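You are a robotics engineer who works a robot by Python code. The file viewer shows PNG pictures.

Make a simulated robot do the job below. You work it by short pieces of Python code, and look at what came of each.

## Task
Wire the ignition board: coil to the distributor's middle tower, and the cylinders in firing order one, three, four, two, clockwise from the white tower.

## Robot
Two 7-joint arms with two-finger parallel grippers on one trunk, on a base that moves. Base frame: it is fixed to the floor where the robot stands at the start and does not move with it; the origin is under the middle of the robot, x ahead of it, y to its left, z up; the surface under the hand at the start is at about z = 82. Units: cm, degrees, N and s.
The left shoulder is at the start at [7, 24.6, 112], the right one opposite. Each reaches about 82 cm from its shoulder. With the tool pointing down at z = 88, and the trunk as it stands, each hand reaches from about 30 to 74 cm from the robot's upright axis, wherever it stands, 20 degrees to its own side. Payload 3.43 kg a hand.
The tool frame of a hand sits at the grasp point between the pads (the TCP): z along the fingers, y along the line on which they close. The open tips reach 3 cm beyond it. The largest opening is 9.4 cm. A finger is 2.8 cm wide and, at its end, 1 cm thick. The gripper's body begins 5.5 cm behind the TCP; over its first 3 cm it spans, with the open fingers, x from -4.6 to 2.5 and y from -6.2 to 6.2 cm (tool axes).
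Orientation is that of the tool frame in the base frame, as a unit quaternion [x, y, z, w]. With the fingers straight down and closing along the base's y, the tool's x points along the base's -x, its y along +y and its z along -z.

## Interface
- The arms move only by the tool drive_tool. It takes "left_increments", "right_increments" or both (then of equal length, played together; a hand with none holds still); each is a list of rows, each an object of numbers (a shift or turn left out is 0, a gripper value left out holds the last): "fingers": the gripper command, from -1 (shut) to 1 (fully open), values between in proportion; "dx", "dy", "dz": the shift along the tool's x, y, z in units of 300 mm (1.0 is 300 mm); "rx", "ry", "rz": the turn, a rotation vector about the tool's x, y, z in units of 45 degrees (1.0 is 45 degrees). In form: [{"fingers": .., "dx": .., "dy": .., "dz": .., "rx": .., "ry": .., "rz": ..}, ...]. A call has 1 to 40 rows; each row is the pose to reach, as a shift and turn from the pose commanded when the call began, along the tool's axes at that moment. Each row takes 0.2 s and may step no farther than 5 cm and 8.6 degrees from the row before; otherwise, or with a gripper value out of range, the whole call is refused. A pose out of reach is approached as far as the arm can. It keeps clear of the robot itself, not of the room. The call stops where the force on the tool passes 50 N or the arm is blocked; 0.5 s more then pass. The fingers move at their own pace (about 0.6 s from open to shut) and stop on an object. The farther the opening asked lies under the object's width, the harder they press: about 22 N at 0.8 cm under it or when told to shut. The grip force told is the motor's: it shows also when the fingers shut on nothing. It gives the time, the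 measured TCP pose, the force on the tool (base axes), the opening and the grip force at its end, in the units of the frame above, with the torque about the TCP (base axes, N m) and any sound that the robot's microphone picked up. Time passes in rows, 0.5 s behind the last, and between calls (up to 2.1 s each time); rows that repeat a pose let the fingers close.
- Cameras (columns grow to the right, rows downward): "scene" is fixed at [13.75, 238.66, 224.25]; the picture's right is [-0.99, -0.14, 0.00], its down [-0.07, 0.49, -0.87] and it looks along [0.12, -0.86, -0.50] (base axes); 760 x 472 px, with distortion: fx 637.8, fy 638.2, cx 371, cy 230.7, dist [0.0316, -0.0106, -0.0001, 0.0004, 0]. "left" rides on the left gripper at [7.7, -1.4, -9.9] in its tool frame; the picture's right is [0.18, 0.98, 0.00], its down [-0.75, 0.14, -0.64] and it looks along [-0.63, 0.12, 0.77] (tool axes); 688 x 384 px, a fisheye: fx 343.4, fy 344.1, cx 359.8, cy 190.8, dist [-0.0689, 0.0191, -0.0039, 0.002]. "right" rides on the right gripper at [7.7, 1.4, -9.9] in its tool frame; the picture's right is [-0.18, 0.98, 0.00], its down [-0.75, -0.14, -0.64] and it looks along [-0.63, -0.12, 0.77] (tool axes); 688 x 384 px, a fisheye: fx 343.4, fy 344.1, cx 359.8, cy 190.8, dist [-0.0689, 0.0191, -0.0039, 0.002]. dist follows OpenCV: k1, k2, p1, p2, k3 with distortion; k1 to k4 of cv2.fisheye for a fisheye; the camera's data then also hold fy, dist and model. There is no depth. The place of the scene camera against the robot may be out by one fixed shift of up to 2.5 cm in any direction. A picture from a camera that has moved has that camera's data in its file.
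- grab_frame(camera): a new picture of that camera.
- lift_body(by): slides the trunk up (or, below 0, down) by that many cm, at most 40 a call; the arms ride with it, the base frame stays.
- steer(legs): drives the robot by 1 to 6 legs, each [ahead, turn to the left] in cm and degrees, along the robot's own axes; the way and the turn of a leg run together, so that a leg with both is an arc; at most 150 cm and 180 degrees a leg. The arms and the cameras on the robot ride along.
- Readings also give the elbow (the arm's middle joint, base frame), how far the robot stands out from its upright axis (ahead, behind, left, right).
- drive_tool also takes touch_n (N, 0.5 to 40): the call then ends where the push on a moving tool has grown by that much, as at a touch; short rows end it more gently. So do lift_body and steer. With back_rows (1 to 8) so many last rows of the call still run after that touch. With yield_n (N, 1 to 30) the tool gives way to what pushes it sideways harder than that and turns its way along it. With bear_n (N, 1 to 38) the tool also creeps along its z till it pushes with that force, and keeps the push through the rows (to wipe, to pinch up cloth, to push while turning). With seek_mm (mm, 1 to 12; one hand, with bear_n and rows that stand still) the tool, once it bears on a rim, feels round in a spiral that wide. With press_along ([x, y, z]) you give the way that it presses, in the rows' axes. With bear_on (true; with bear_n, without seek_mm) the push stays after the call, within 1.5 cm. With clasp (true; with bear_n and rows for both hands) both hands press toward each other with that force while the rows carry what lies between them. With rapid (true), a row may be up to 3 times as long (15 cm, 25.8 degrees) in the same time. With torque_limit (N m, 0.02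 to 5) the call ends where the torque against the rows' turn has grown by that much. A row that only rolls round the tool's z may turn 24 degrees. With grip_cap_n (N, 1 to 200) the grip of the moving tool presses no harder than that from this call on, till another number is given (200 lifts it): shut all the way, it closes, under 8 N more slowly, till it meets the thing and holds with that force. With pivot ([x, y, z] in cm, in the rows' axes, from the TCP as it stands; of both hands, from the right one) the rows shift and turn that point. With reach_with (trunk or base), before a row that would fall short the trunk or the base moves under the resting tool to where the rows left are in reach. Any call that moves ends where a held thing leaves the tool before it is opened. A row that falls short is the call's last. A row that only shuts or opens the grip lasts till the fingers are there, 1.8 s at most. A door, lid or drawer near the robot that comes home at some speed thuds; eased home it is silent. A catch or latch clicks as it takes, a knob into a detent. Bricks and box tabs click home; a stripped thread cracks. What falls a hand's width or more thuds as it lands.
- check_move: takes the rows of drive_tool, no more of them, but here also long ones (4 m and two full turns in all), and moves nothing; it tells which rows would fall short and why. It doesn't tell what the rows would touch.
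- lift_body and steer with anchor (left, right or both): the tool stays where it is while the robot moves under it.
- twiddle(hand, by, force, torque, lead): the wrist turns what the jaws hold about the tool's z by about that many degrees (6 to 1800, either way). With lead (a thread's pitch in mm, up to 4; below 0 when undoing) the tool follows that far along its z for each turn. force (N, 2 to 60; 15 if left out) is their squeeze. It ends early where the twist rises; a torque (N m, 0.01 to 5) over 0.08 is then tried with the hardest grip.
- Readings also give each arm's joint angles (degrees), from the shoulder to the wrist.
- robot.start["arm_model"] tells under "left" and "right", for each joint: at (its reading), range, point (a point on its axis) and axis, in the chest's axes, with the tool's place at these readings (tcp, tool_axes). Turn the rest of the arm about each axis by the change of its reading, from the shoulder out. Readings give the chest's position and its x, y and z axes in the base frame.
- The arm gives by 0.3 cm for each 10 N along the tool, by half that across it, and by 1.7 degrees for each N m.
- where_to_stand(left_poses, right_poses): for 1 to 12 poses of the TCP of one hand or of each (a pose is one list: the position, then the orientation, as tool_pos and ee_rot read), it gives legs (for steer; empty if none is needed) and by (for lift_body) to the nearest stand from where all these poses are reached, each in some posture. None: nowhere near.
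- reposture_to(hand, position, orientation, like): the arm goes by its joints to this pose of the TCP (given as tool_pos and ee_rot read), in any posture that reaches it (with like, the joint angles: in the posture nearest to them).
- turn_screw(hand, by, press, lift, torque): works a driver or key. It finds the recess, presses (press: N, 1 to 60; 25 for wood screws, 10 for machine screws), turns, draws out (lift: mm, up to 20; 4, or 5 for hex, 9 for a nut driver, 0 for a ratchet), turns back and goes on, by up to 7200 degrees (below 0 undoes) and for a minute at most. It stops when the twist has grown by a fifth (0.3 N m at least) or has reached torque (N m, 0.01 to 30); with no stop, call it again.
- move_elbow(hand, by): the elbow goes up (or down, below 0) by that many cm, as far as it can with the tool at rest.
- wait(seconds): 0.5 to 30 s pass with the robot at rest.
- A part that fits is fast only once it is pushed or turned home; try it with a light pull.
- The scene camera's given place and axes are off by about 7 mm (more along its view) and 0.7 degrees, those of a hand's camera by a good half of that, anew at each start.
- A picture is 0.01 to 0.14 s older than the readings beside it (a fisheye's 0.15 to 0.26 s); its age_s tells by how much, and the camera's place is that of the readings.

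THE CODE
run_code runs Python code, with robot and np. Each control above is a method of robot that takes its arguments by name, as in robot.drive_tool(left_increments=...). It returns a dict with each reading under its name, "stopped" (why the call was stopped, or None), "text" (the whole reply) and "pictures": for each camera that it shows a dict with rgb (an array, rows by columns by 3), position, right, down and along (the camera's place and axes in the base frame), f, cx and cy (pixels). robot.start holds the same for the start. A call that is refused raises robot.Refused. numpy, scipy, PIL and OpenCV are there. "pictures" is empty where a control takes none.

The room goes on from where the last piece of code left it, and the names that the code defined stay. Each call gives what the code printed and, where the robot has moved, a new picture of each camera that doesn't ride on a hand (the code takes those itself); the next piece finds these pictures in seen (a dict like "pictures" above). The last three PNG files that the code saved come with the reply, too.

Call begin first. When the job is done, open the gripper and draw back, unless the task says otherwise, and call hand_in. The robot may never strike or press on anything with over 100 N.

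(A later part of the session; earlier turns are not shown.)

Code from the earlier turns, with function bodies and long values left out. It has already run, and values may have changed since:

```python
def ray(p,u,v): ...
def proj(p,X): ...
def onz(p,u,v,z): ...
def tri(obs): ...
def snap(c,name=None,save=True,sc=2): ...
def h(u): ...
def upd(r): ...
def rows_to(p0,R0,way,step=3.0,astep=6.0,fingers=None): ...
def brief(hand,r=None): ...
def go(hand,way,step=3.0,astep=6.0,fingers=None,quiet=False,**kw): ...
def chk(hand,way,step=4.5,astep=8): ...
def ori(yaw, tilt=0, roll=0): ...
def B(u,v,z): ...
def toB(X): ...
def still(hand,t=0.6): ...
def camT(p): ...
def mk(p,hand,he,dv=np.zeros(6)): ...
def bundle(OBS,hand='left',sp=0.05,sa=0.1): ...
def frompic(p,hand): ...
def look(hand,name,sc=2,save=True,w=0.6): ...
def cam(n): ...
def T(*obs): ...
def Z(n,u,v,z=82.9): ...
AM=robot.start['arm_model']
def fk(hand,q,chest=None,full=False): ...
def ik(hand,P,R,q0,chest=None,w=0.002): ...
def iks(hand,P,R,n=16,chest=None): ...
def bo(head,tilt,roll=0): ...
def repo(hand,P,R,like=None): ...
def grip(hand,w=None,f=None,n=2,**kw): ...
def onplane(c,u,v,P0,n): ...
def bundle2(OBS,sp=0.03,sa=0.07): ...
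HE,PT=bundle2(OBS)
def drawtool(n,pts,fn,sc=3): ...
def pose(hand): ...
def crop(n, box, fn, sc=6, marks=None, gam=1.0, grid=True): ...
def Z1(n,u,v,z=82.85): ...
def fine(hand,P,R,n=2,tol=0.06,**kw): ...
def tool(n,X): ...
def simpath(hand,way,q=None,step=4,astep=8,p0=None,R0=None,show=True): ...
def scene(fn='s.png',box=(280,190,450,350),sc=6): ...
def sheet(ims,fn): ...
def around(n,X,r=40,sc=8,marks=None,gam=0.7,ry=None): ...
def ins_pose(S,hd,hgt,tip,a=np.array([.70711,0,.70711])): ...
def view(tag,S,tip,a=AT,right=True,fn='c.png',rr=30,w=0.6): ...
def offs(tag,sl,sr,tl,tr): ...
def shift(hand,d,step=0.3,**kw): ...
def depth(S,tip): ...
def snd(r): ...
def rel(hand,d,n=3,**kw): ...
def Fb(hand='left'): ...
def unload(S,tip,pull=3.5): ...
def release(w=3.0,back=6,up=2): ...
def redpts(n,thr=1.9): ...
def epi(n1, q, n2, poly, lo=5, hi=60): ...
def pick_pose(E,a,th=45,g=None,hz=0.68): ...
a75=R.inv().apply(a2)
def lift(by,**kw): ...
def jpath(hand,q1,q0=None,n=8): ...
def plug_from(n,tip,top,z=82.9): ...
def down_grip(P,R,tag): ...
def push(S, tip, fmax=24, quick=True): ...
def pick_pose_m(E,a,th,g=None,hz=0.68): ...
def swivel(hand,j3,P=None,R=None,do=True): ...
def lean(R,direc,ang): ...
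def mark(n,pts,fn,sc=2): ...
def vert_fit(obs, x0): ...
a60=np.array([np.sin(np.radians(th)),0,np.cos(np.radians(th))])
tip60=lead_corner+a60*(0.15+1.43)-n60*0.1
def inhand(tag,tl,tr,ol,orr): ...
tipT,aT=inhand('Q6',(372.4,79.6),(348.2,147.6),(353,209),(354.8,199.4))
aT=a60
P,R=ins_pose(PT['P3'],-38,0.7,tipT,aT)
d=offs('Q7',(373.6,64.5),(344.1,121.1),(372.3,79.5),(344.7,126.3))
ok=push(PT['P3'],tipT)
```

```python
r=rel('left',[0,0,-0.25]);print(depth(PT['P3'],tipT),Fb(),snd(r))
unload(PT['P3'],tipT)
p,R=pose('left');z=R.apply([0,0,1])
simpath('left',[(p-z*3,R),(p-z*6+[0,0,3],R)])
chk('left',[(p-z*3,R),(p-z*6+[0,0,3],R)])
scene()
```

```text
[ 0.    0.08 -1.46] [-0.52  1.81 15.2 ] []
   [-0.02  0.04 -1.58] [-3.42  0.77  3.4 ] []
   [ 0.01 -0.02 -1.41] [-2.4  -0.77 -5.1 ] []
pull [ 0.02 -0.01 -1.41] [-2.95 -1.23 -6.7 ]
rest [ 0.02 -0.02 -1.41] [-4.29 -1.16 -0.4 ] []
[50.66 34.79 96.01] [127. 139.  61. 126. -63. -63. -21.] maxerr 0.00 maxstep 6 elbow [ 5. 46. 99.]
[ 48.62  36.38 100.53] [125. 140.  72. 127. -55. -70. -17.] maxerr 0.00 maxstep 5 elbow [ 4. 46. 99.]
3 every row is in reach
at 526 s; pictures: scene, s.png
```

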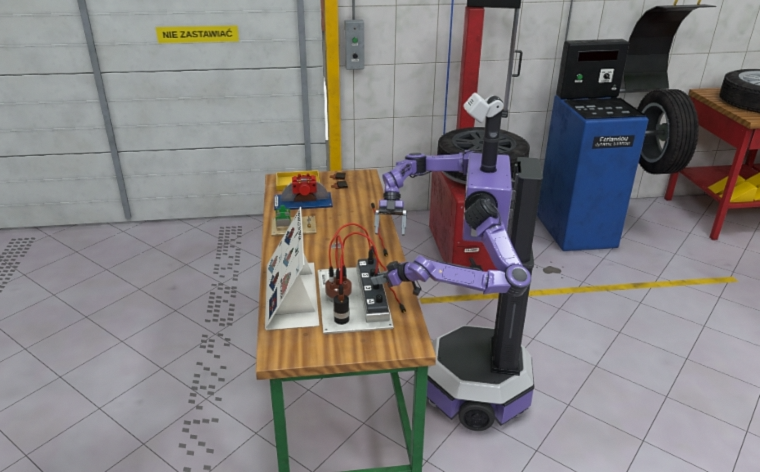

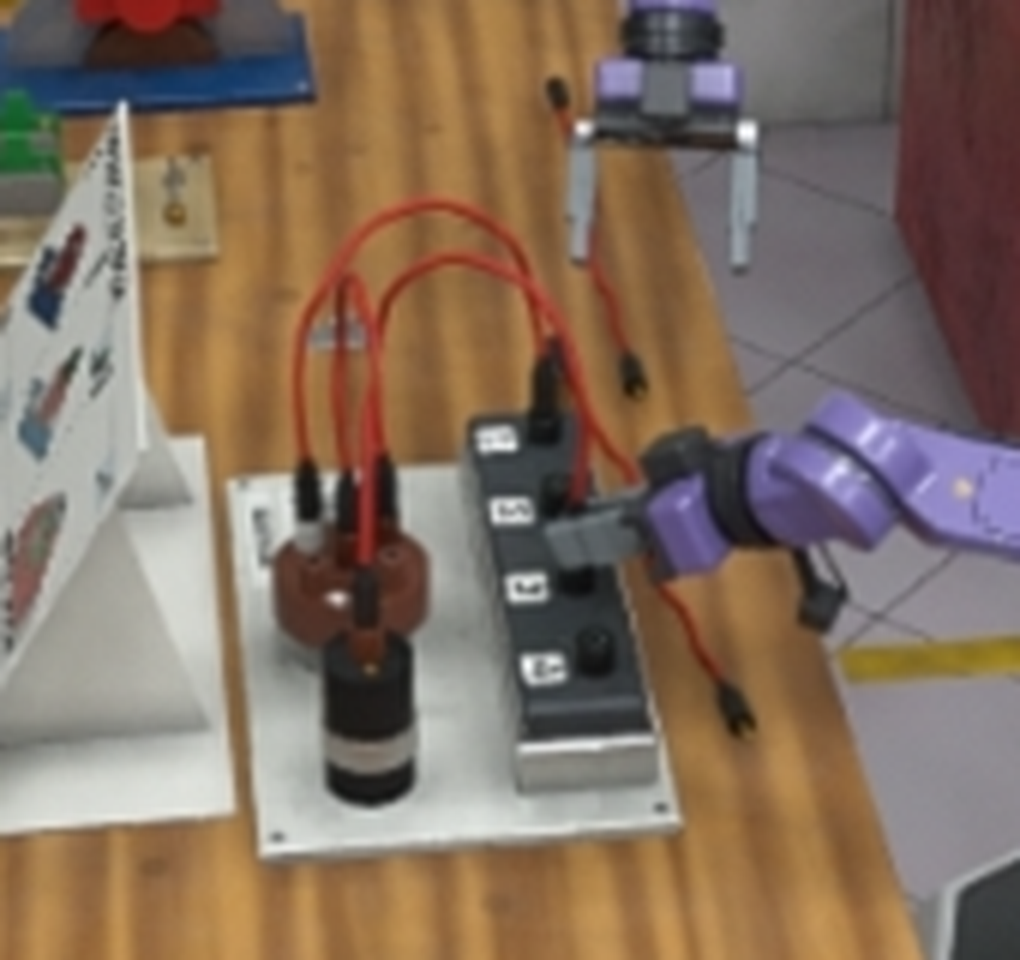

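```python
release(3.2,6,3)
look('left','n1');look('right','n1r',w=0)
scene()
```

```text
left pos [41.64 46.67 94.19] F [0.3, -0.2, 0.1] M [0.0, -0.01, -0.01] w 3.25 gf 0.1 J [130.2, 135.2, 55.0, 123.3, -67.7, -57.2, -22.1] stop: None
   > left joints allow a turn about the tool's z of: [150.0, -310.0]
left pos [ 36.84  48.54 100.16] F [0.1, -0.3, -0.5] M [0.02, 0.0, 0.02] w 3.25 gf 0.1 J [121.6, 139.1, 72.6, 127.1, -54.2, -66.5, -20.5] stop: None
   > left joints allow a turn about the tool's z of: [160.0, -290.0]
   err 0.20 cm 0.2 deg
at 531 s; pictures: scene, n1.png, n1r.png, s.png
```

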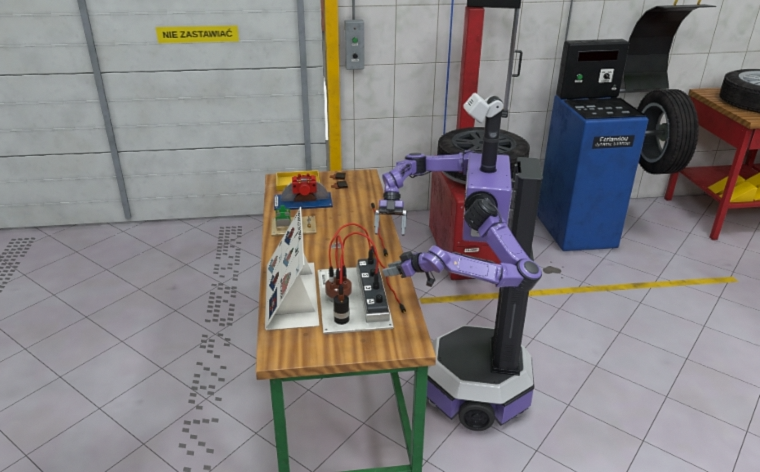

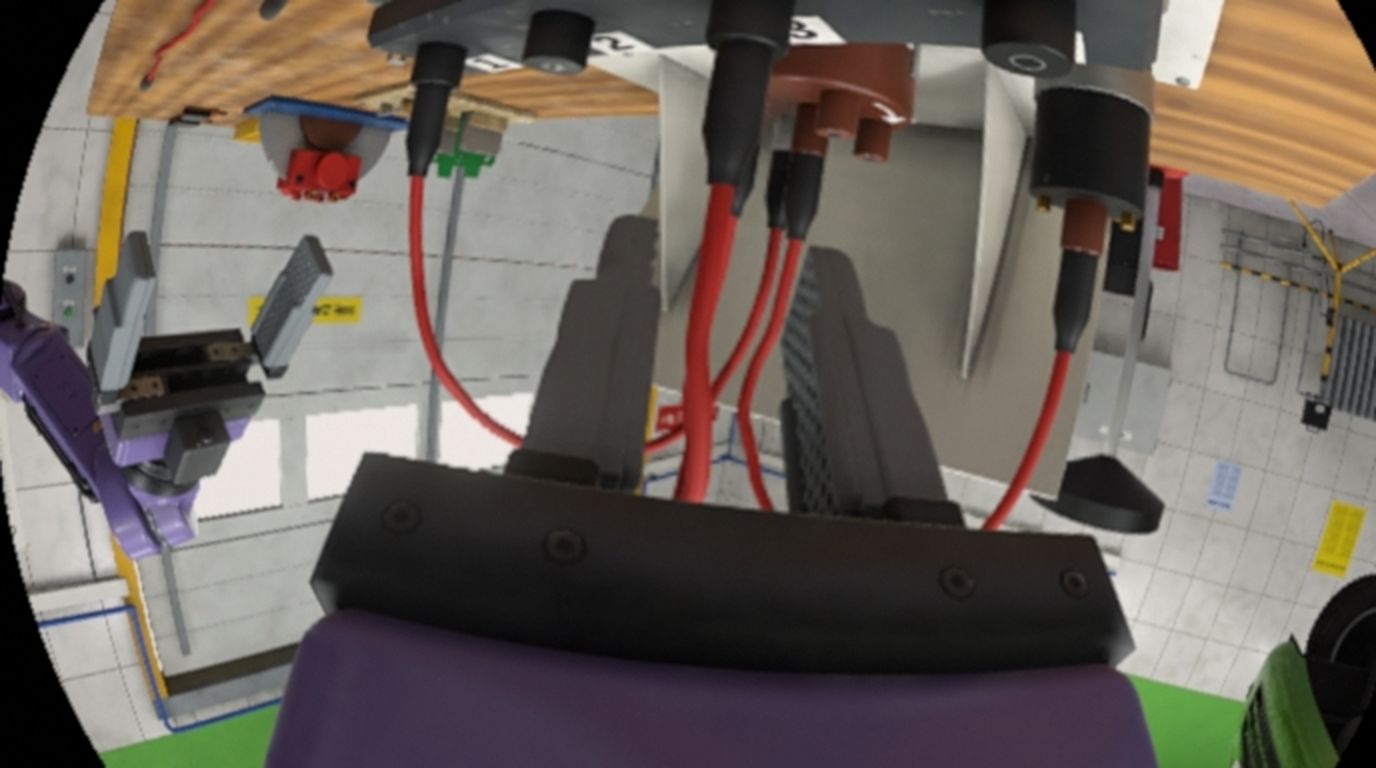

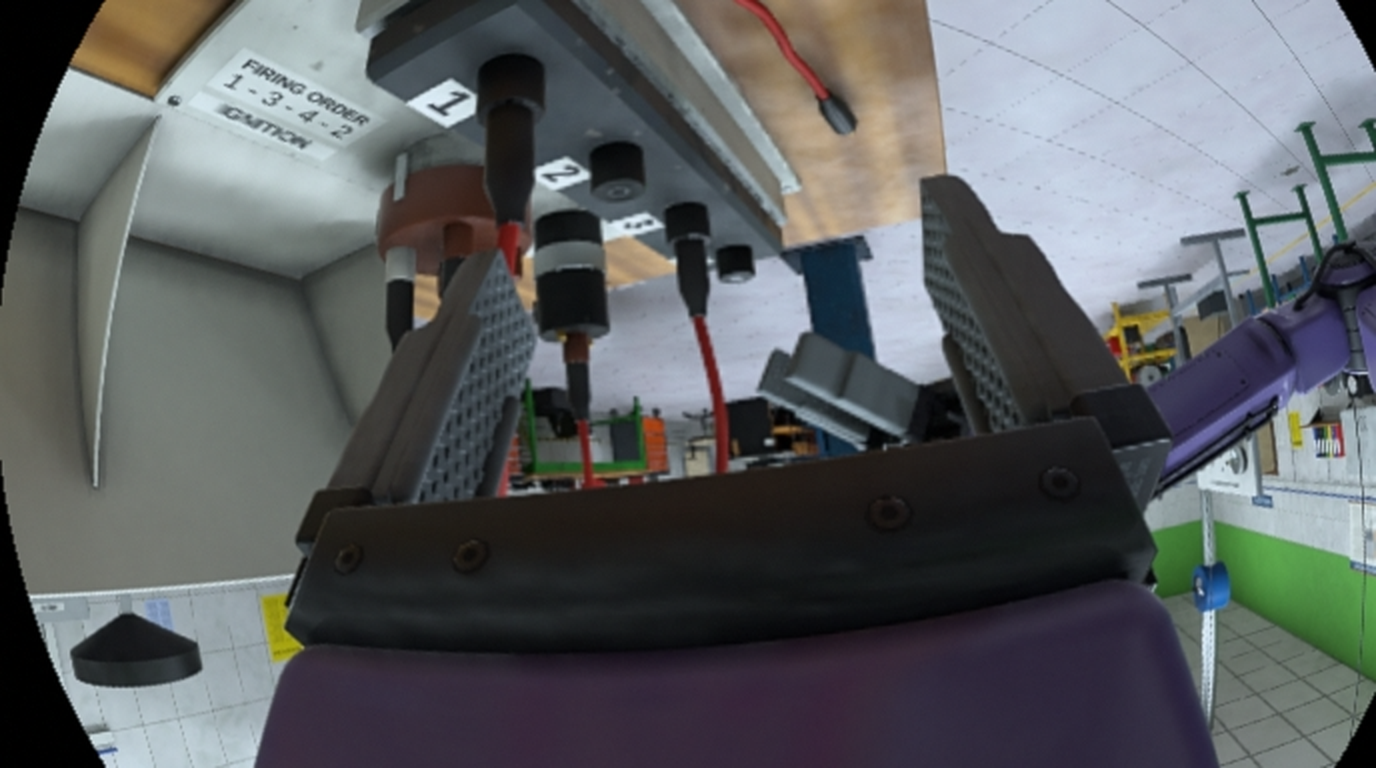

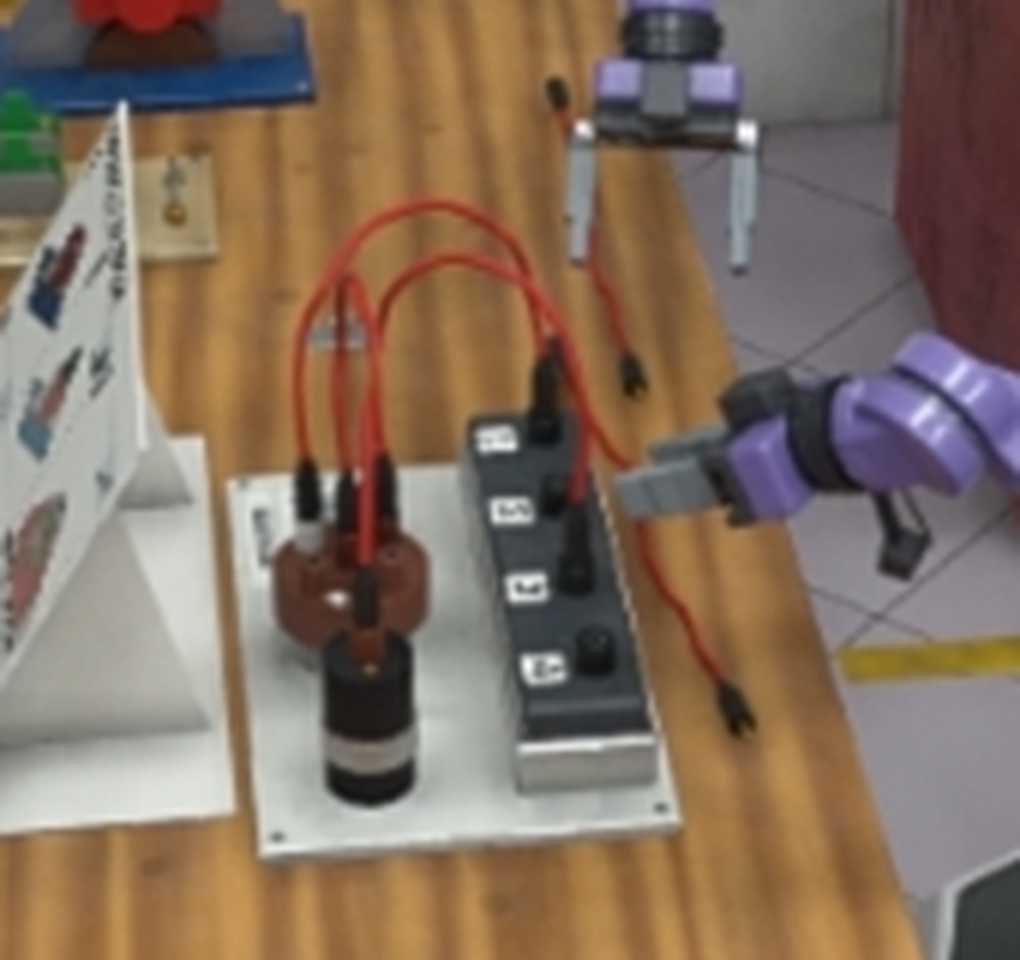

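```python
print(np.array(AM['left']['range']))
print(a75,a60,tip60)
tip75=np.array([2.86,0.07,3.38])
Ec=B(44.6,38.9,82.9);ac=B(-0.07,1,0)
P,R=pick_pose(Ec,ac,70,hz=0.7)
print(toB(P))
way=[(B(43,42,103),bo(-65,50)),(B(42,42,101),bo(-86,20)),(P+[0,0,5],R),(P,R)]
q=simpath('left',way)
a70=np.array([np.sin(np.radians(70)),0,np.cos(np.radians(70))]);tip70=R.inv().apply(Ec+1.43*ac/np.linalg.norm(ac)-P);print(tip70)
way2=[(P+[0,0,4],R),(B(39,40,96),bo(-95,0)),(B(38,47,100),bo(-85,45)),ins_pose(B(46,46,91.5),-60,6,tip70,a70),ins_pose(PT['P4'],-50,4,tip70,a70),ins_pose(PT['P4'],-50,-1.4,tip70,a70)]
q=simpath('left',way2,q=q,p0=P,R0=R)
tip45=np.array([1.6,0.05,5.0])
print('D4')
for hd in (-60,-68,-75):
    Pd,Rd=ins_pose(PT['D4'],hd,-1.4,tip45)
    print(hd); simpath('left',[ins_pose(B(58,50,91.3),hd,8,tip45),(Pd,Rd)],q=q,p0=way2[-1][0],R0=way2[-1][1])
```

```text
[[ -66.  170.]
 [ -23.  147.]
 [-147.  147.]
 [   2.  144.]
 [-164.  164.]
 [-164.  164.]
 [-172.  172.]]
[ 0.97 -0.    0.26] [0.87 0.   0.5 ] [2.67 0.   3.93]
[44.77 36.44 85.53]
[ 43.  42. 103.] [ 114.  131.   86.  110.  -19. -107.  -30.] maxerr 0.00 maxstep 10 elbow [  6.  49. 105.]
[ 42.  42. 101.] [ 103.  121.   94.  114.  -25. -127.  -27.] maxerr 0.00 maxstep 4 elbow [  9.  51. 109.]
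[44.77 36.44 90.53] [  93.  102.   81.  128.  -64. -124.   -0.] maxerr 0.00 maxstep 8 elbow [ 19.  50. 111.]
[44.77 36.44 85.53] [  90.  100.   75.  126.  -75. -113.   -4.] maxerr 0.00 maxstep 6 elbow [ 20.  50. 111.]
[ 2.76 -0.    3.8 ]
[44.77 36.44 89.53] [  92.  101.   80.  128.  -67. -122.   -1.] maxerr 0.00 maxstep 9 elbow [ 19.  50. 111.]
[39. 40. 96.] [ 101.  124.   89.  131.  -46. -124.  -28.] maxerr 0.00 maxstep 10 elbow [  8.  50. 109.]
[ 38.  47. 100.] [ 103.  129.   88.   99.   -4. -130.  -43.] maxerr 0.00 maxstep 8 elbow [  5.  50. 108.]
[ 44.69  48.28 101.39] [ 117.  131.   77.   92.   -6. -103.  -47.] maxerr 0.00 maxstep 6 elbow [  6.  49. 104.]
[52.47 42.65 99.39] [122. 127.  67. 101. -24. -74. -50.] maxerr 0.00 maxstep 10 elbow [  8.  49. 103.]
[52.47 42.65 93.99] [125. 129.  59.  98. -25. -72. -58.] maxerr 0.00 maxstep 4 elbow [  8.  48. 101.]
D4
-60
[ 56.75  52.06 103.97] [ 119.  100.   78.   65.  -21. -112.  -36.] maxerr 0.00 maxstep 12 elbow [ 20.  50. 110.]
[64.22 32.32 94.58] [111.  90.  63.  87. -33. -66. -43.] maxerr 0.00 maxstep 9 elbow [ 24.  49. 112.]
-68
[ 57.05  52.21 103.97] [ 121.   94.   74.   56.  -13. -121.  -41.] maxerr 0.00 maxstep 15 elbow [ 23.  49. 112.]
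[64.51 32.47 94.58] [111.  86.  61.  80. -24. -73. -51.] maxerr 0.00 maxstep 9 elbow [ 26.  48. 112.]
-75
[ 57.33  52.31 103.97] [ 122.   88.   69.   47.   -4. -129.  -45.] maxerr 0.00 maxstep 15 elbow [ 25.  48. 113.]
[64.79 32.57 94.58] [110.  81.  60.  74. -17. -80. -57.] maxerr 0.00 maxstep 10 elbow [ 28.  47. 113.]
at 531 s; pictures: none, as the robot has not moved
```

```python
way=[(B(43,42,103),bo(-65,50)),(B(42,42,101),bo(-86,20)),(P+[0,0,6]+B(-0.5,0,0),R)]
r=chk('left',way)
if 'every row' in r['text']:
    go('left',way,fingers=3.6/4.7-1)
    look('left','c1')
    print(proj(cam('c1'),B(44.5,40.3,82.9))*2,proj(cam('c1'),B(44.9,34.6,82.9))*2)
```

```text
15 every row is in reach
left pos [32.6  47.51 91.48] F [-0.4, 0.0, 0.6] M [0.01, 0.01, -0.03] w 3.61 gf 0.1 J [90.5, 102.5, 85.3, 129.0, -61.9, -126.6, 0.5] stop: None
   > left joints allow a turn about the tool's z of: [170.0, -170.0]
   err 0.11 cm 0.2 deg
[738.59 162.08] [707.03 337.78]
at 536 s; pictures: scene, c1.png
```

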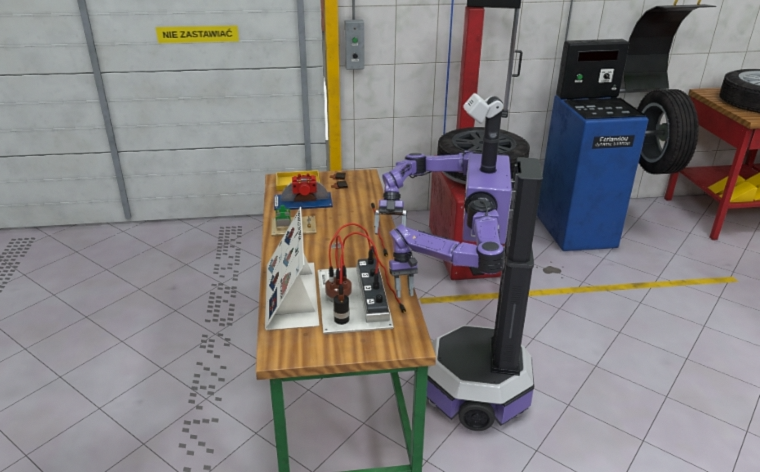

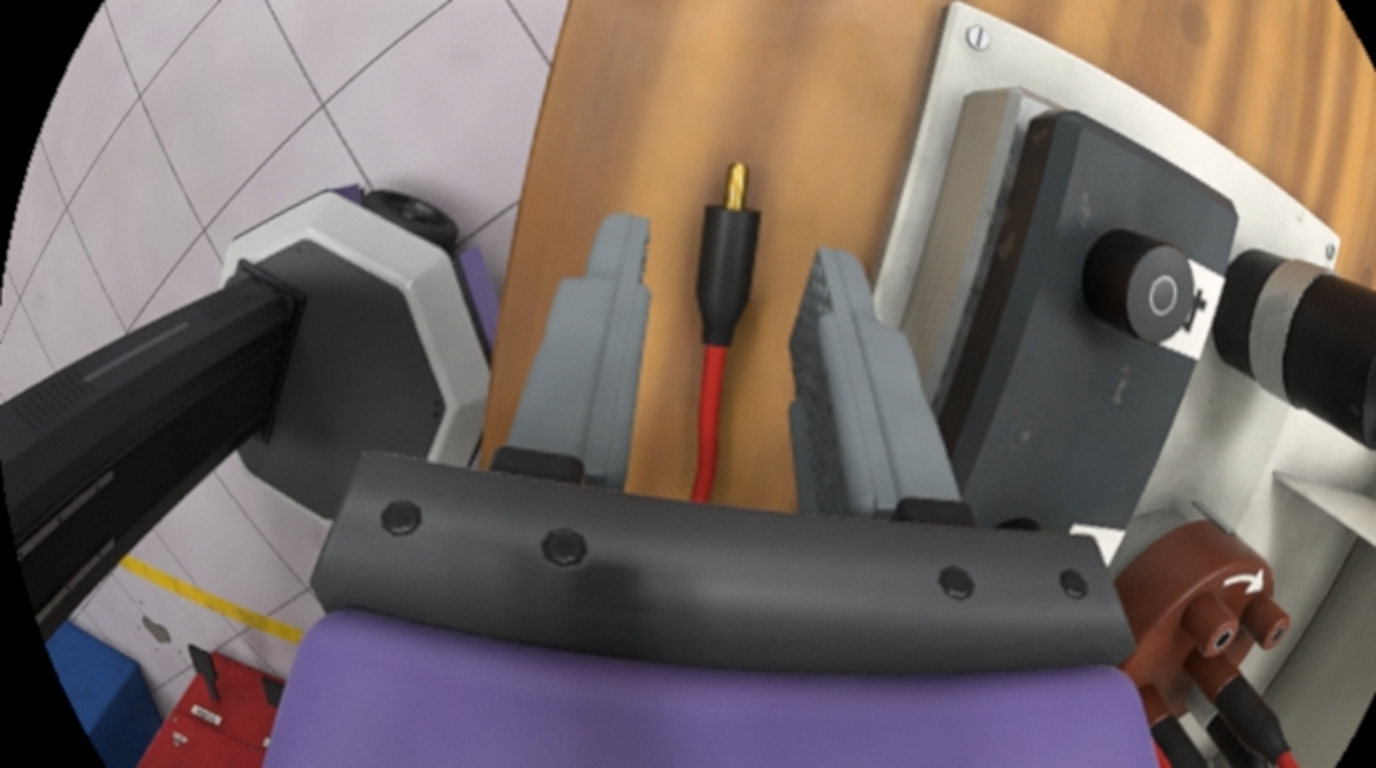

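```python
E,a=plug_from('c1',(738,163),(714,345))
P,R=pick_pose(E,a,70,hz=0.7)
print(toB(P))
go('left',[(P+[0,0,4],R),(P+[0,0,0.9],R)],step=0.6,touch_n=5)
look('left','c2')
```

```text
tip [44.47 40.28 82.9 ] top [45.16 34.43 82.9 ] len 5.89 dir [-0.12  0.99  0.  ]
[44.93 36.38 85.53]
left pos [33.24 47.51 86.46] F [0.2, -0.7, 0.0] M [-0.02, -0.04, 0.01] w 3.61 gf 0.1 J [87.9, 98.9, 78.8, 125.2, -71.3, -116.4, -0.7] stop: None
   > left joints allow a turn about the tool's z of: [170.0, -170.0]
   err 0.14 cm 0.4 deg
at 539 s; pictures: scene, c2.png
```

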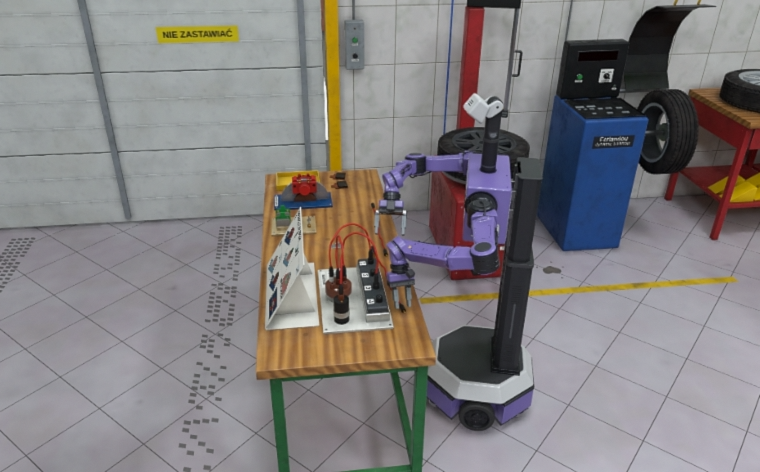

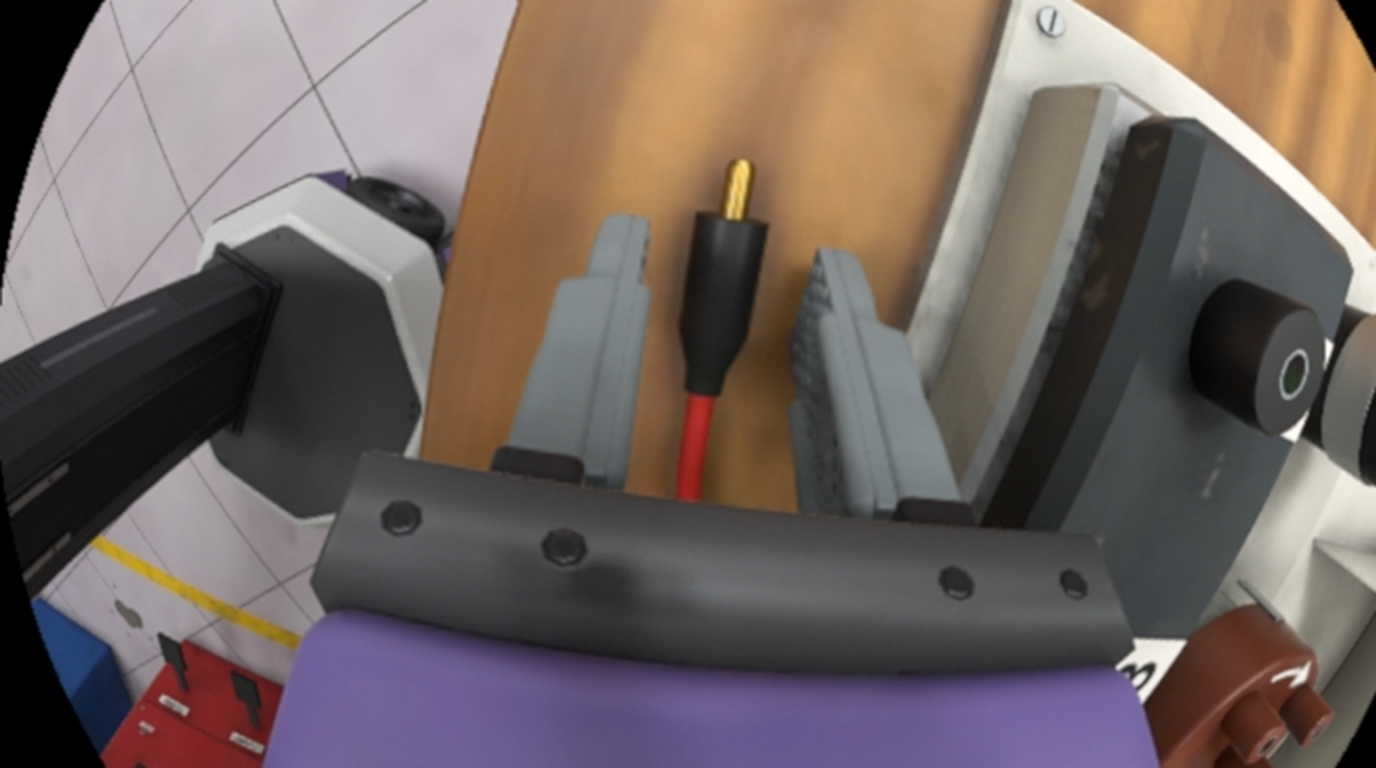

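```python
E,a=plug_from('c2',(741,159),(702,395))
P,R=pick_pose(E,a,70,hz=0.7)
print(toB(P))
down_grip(P,R,'c3')
print(Fb())
```

```text
tip [44.58 40.18 82.9 ] top [45.36 34.3  82.9 ] len 5.93 dir [-0.13  0.99  0.  ]
[45.1  36.27 85.53]
at [0.1  0.08 0.08] None
left pos [33.4  47.61 85.51] F [-0.3, -0.6, 0.7] M [-0.04, 0.01, -0.02] w 1.65 gf 22.1 J [87.5, 98.4, 77.5, 124.4, -73.3, -113.6, -1.0] stop: None
   > left joints allow a turn about the tool's z of: [170.0, -170.0]
[ 0.67 -0.19  1.3 ]
at 543 s; pictures: scene, c3.png
```

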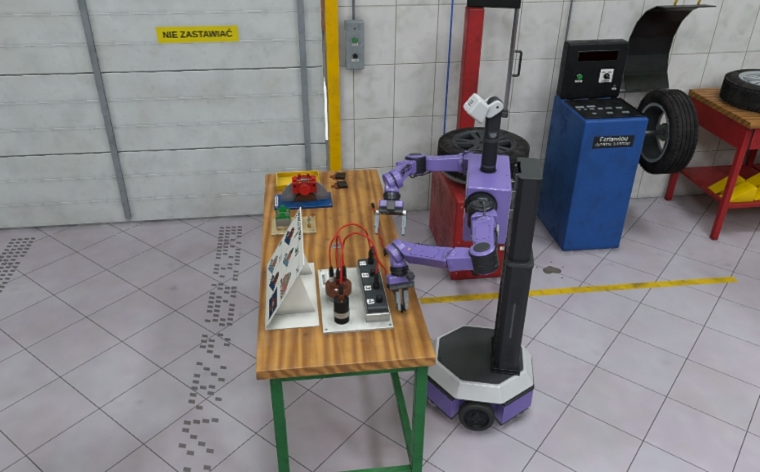

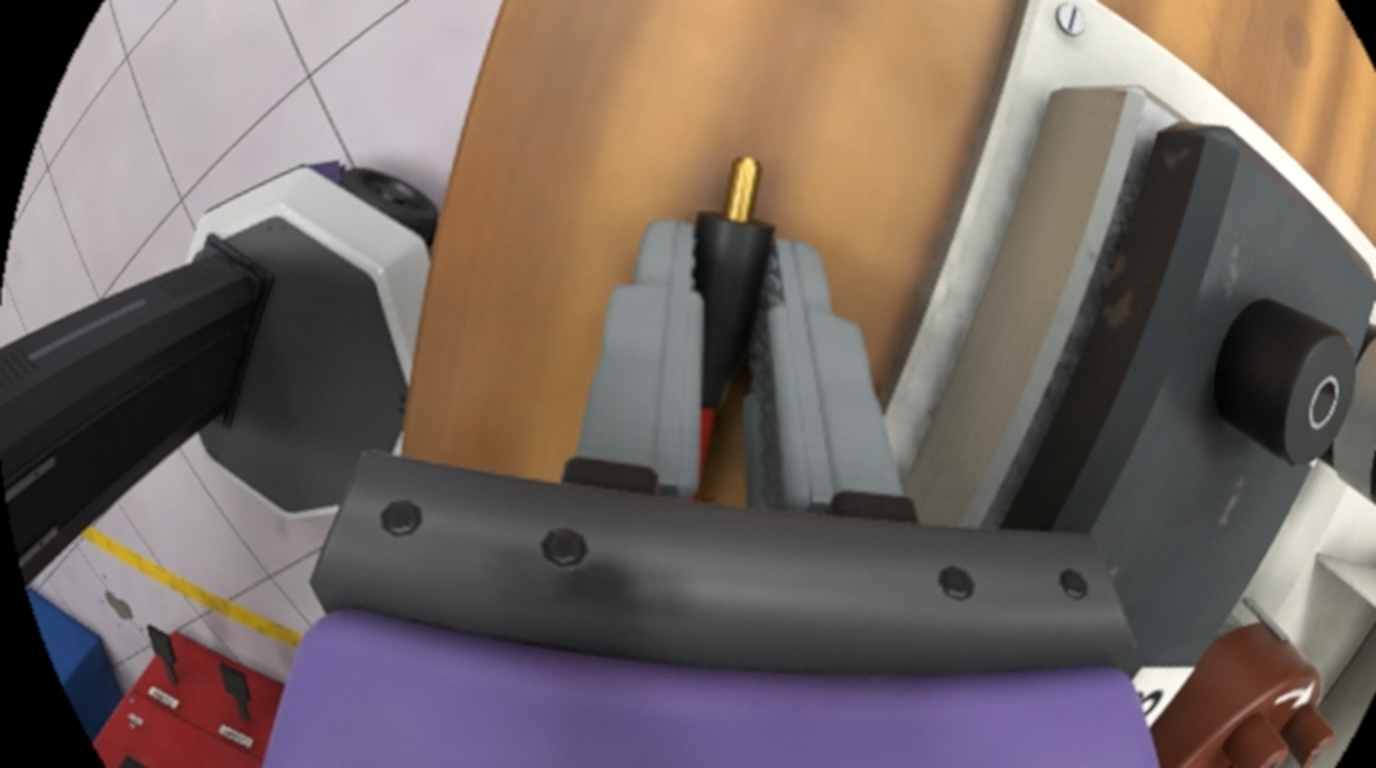

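```python
tipT=tool('c3',onz(cam('c3'),h(747),h(156),82.9));print(tipT)
rw=[(B(43,2,103),bo(78,35))]
if 'every row' in chk('right',rw)['text']: go('right',rw)
p,R=pose('left')
way=[(p+B(-0.7,0,3),R),(B(39,39,91),bo(-80,-15)),(B(37.5,42,95),bo(-78,15)),(B(37,45,98),bo(-76,50))]
simpath('left',way)
if 'every row' in chk('left',way)['text']:
    go('left',way,step=1.5,astep=4)
    look('left','c4');look('right','c4r',w=0);scene()
```

```text
[2.82 0.08 3.86]
2 every row is in reach
right pos [ 40.76  13.88 103.24] F [0.0, 0.2, -1.0] M [0.02, 0.0, 0.01] w 9.36 gf 0.0 J [88.6, 15.3, 102.3, 100.2, -60.8, -79.2, 12.5] stop: None
   > right joints allow a turn about the tool's z of: [240.0, -200.0]
   err 0.19 cm 0.4 deg
[44.52 36.37 88.58] [  89.  101.   81.  127.  -67. -120.    2.] maxerr 0.00 maxstep 7 elbow [ 19.  50. 111.]
[39. 39. 91.] [  91.  117.   84.  136.  -63. -121.   -4.] maxerr 0.00 maxstep 8 elbow [ 11.  51. 111.]
[37.5 42.  95. ] [ 103.  133.   86.  126.  -41. -116.  -29.] maxerr 0.00 maxstep 8 elbow [  3.  49. 108.]
[37. 45. 98.] [ 110.  137.   83.  106.  -11. -120.  -42.] maxerr 0.00 maxstep 6 elbow [  2.  48. 105.]
12 every row is in reach
left pos [23.21 53.58 97.92] F [0.2, 0.0, -0.4] M [0.01, 0.04, 0.0] w 1.64 gf 21.3 J [109.0, 136.8, 82.6, 105.7, -10.6, -119.5, -43.1] stop: None
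   > left joints allow a turn about the tool's z of: [170.0, -290.0]
   err 0.22 cm 0.3 deg
at 551 s; pictures: scene, c4.png, c4r.png, s.png
```

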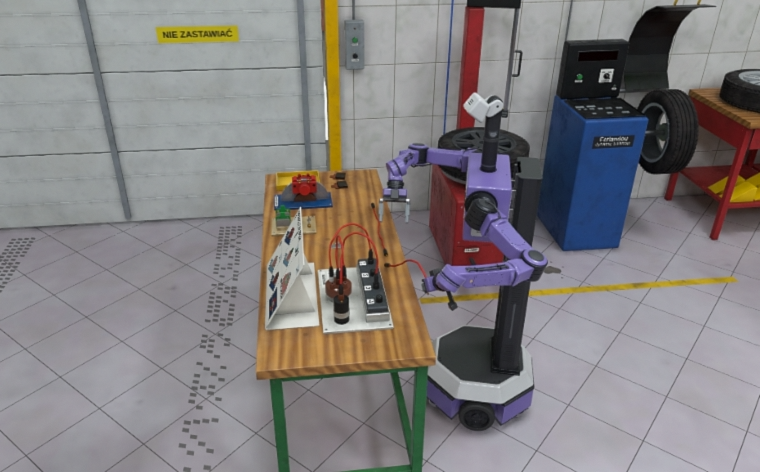

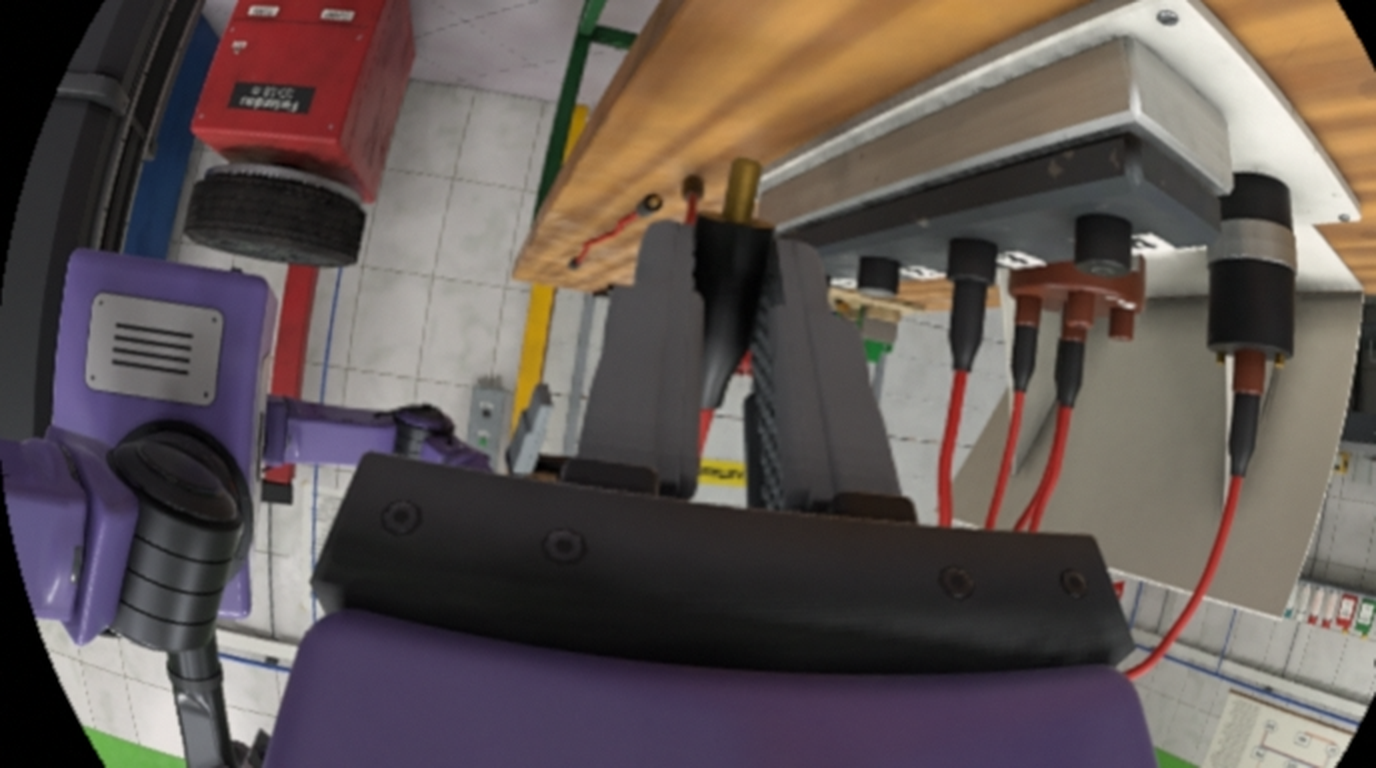

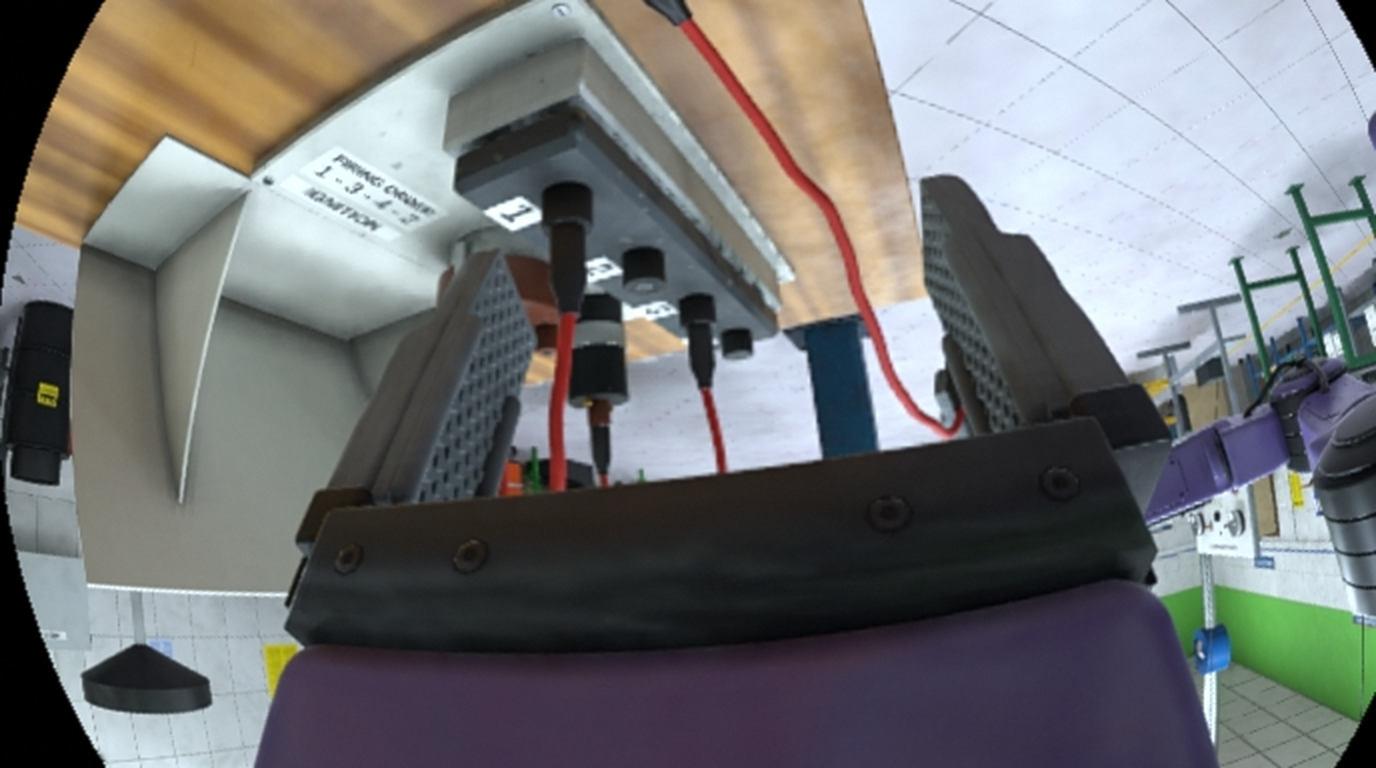

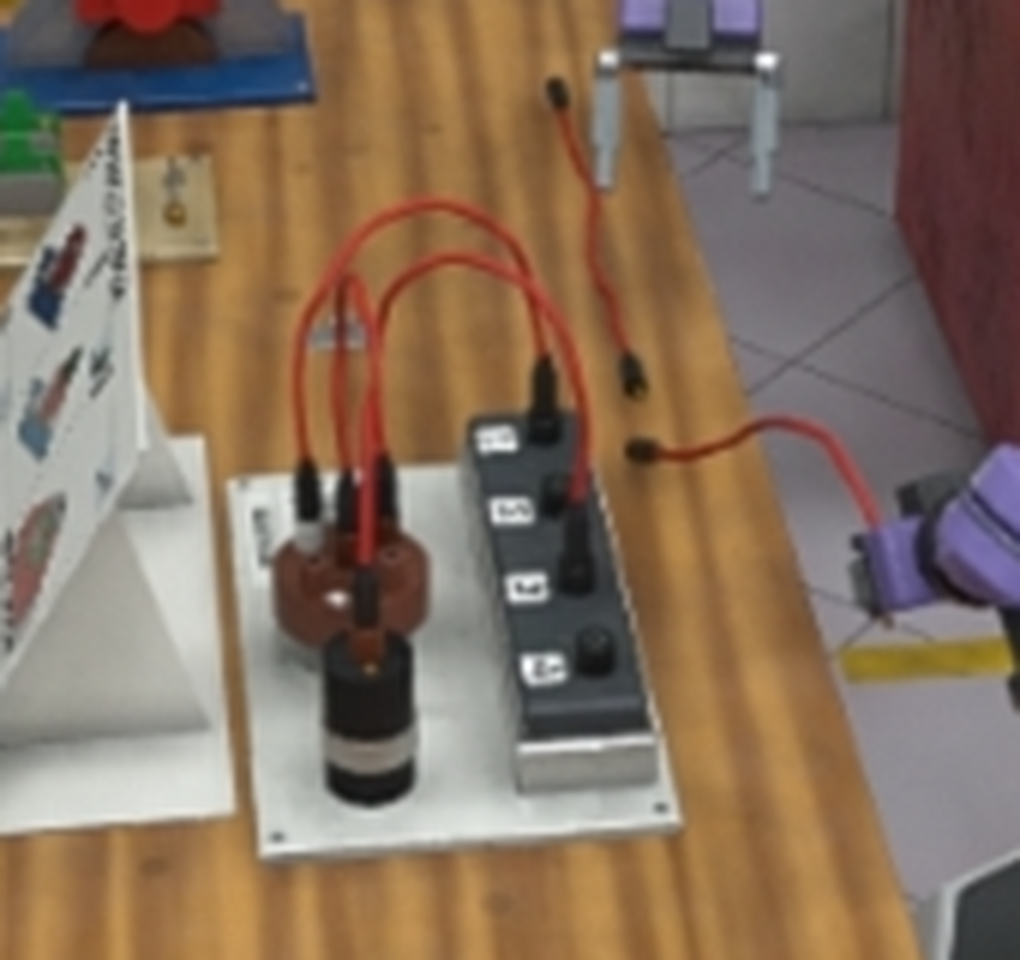

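```python
print(T(('c4',692,195),('c4r',681,17)))
way=[(B(36.5,45,98),bo(-72,70))]
simpath('left',way)
if 'every row' in chk('left',way)['text']:
    go('left',way,step=1.5,astep=3)
    look('left','c5',save=False);look('right','c5r',w=0);scene()
```

```text
(array([45.77, 10.94, 84.64]), [array([0.9, 0.6]), array([ 1.3, -1.1])])
[36.5 45.  98. ] [ 115.  141.   75.  101.    2. -118.  -47.] maxerr 0.00 maxstep 4 elbow [  1.  46. 103.]
3 every row is in reach
left pos [22.83 53.37 98.07] F [-0.3, 0.3, -0.5] M [0.06, -0.04, 0.0] w 1.64 gf 22.1 J [114.8, 141.2, 75.8, 101.0, 1.7, -118.2, -46.9] stop: None
   > left joints allow a turn about the tool's z of: [150.0, -280.0]
   err 0.15 cm 0.5 deg
at 553 s; pictures: scene, c5r.png, s.png
```

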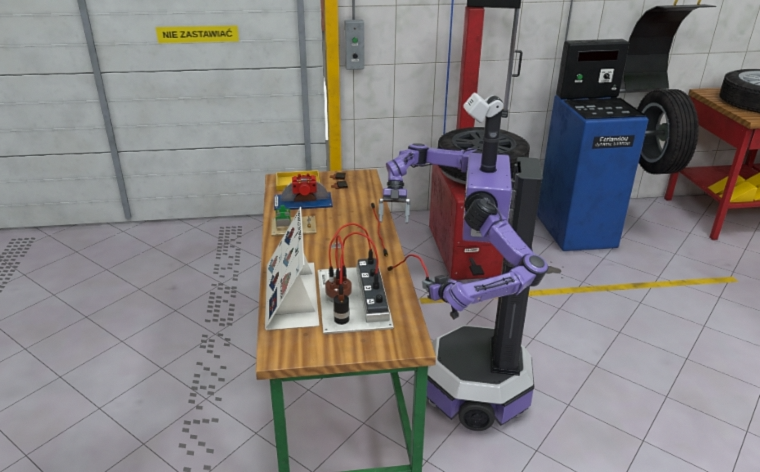

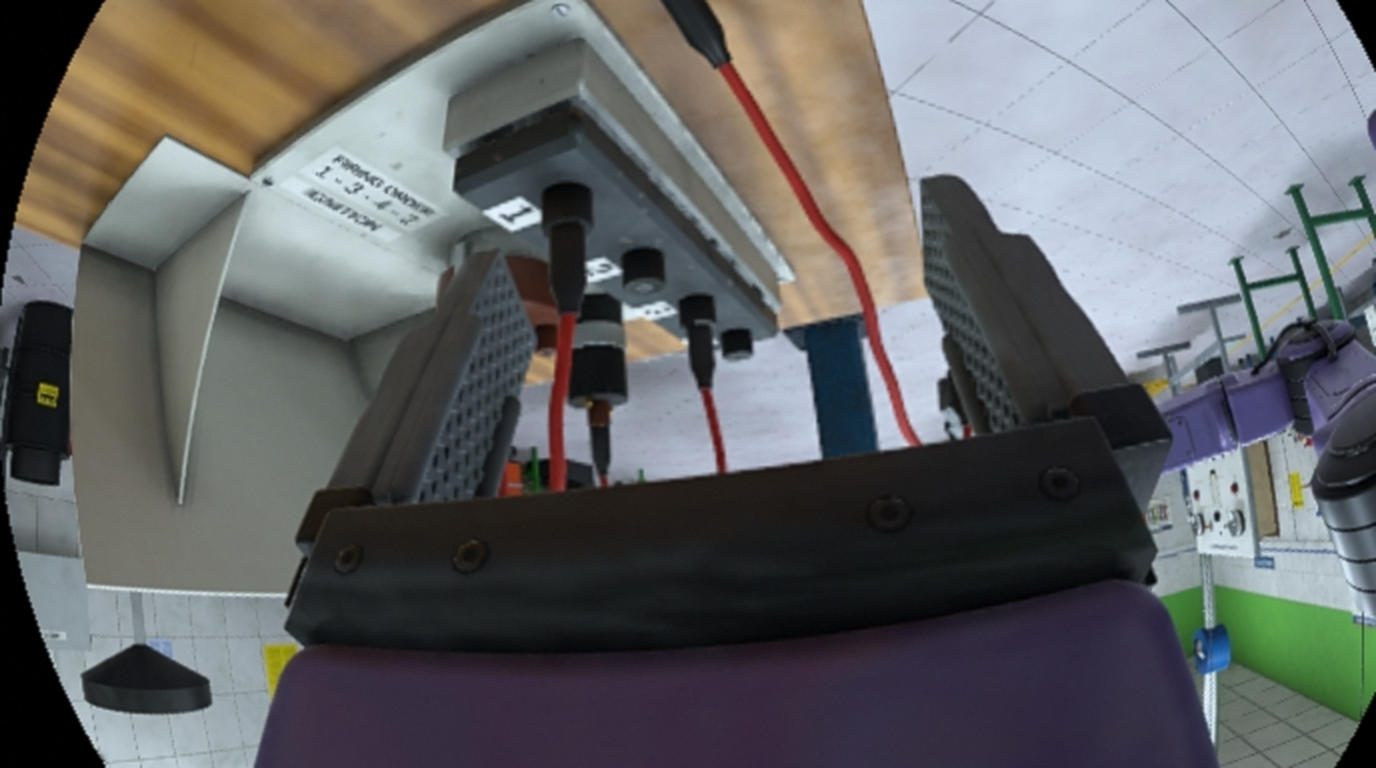

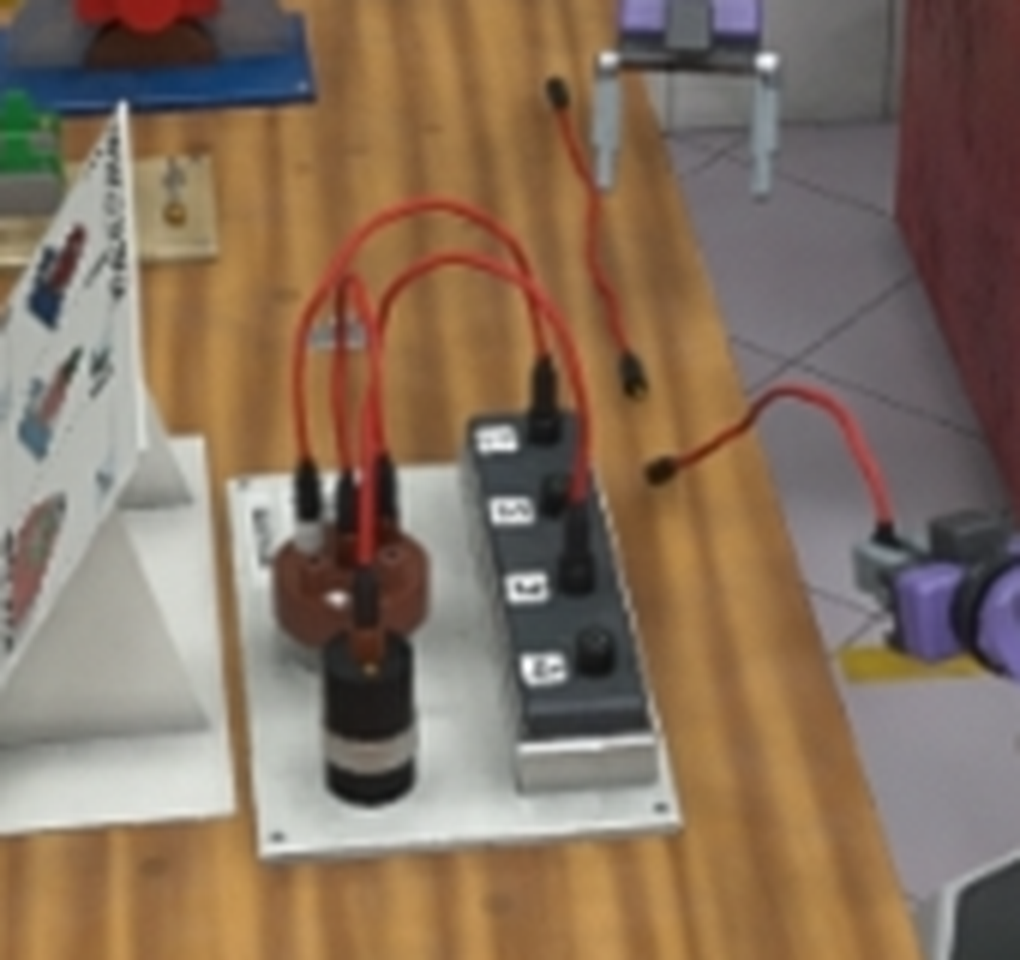

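```python
S=PT['P4']
way=[ins_pose(B(46,42,91.5),-58,3,tipT,a70),ins_pose(S,-50,2.5,tipT,a70),ins_pose(S,-50,0.8,tipT,a70)]
simpath('left',way)
rw=[(B(40,20,101),bo(52,40))]
simpath('right',rw)
if 'every row' in chk('left',way)['text']:
    go('left',way[:2],step=1.2,astep=3)
    go('left',way[2:],step=0.4,touch_n=4)
    if 'every row' in chk('right',rw)['text']: go('right',rw)
    view('c6',S,tipT,a70,rr=24);scene()
```

```text
[44.52 44.22 98.47] [123. 137.  72. 102. -16. -95. -47.] maxerr 0.00 maxstep 12 elbow [  4.  47. 101.]
[52.39 42.63 97.97] [129. 129.  63. 100. -28. -77. -48.] maxerr 0.00 maxstep 6 elbow [  9.  48. 101.]
[52.39 42.63 96.27] [129. 130.  61.  99. -28. -76. -51.] maxerr 0.00 maxstep 3 elbow [  9.  48. 100.]
[ 40.  20. 101.] [ 96. -15.  92.  89. -91. -70.  63.] maxerr 0.00 maxstep 11 elbow [ 29. -23. 115.]
5 every row is in reach
left pos [38.59 55.38 97.95] F [0.6, 0.2, -1.3] M [0.04, 0.01, -0.01] w 1.64 gf 22.4 J [128.8, 129.6, 63.6, 100.3, -28.0, -77.2, -47.2] stop: None
   > left joints allow a turn about the tool's z of: [150.0, -280.0]
   err 0.11 cm 0.4 deg
left pos [38.76 55.51 96.32] F [-0.6, -0.8, -0.4] M [0.06, 0.01, -0.02] w 1.64 gf 22.3 J [129.8, 130.3, 60.9, 99.3, -28.2, -76.4, -50.4] stop: None
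   > left joints allow a turn about the tool's z of: [140.0, -280.0]
   err 0.06 cm 0.1 deg
5 every row is in reach
right pos [ 32.84  30.34 101.1 ] F [0.3, -0.3, 0.4] M [-0.02, -0.02, 0.01] w 9.36 gf 0.2 J [99.4, -15.4, 91.2, 89.1, -88.7, -68.1, 63.2] stop: None
   > right joints allow a turn about the tool's z of: [110.0, -230.0]
   err 0.23 cm 0.4 deg
tip-socket (bench) [ 0.06 -0.01  0.73] axis [ 0. -0. -1.] F [0.11 0.38 0.2 ] socket px [375.42  61.79] tip px [373.25  77.75]
at 562 s; pictures: scene, c.png, s.png
```

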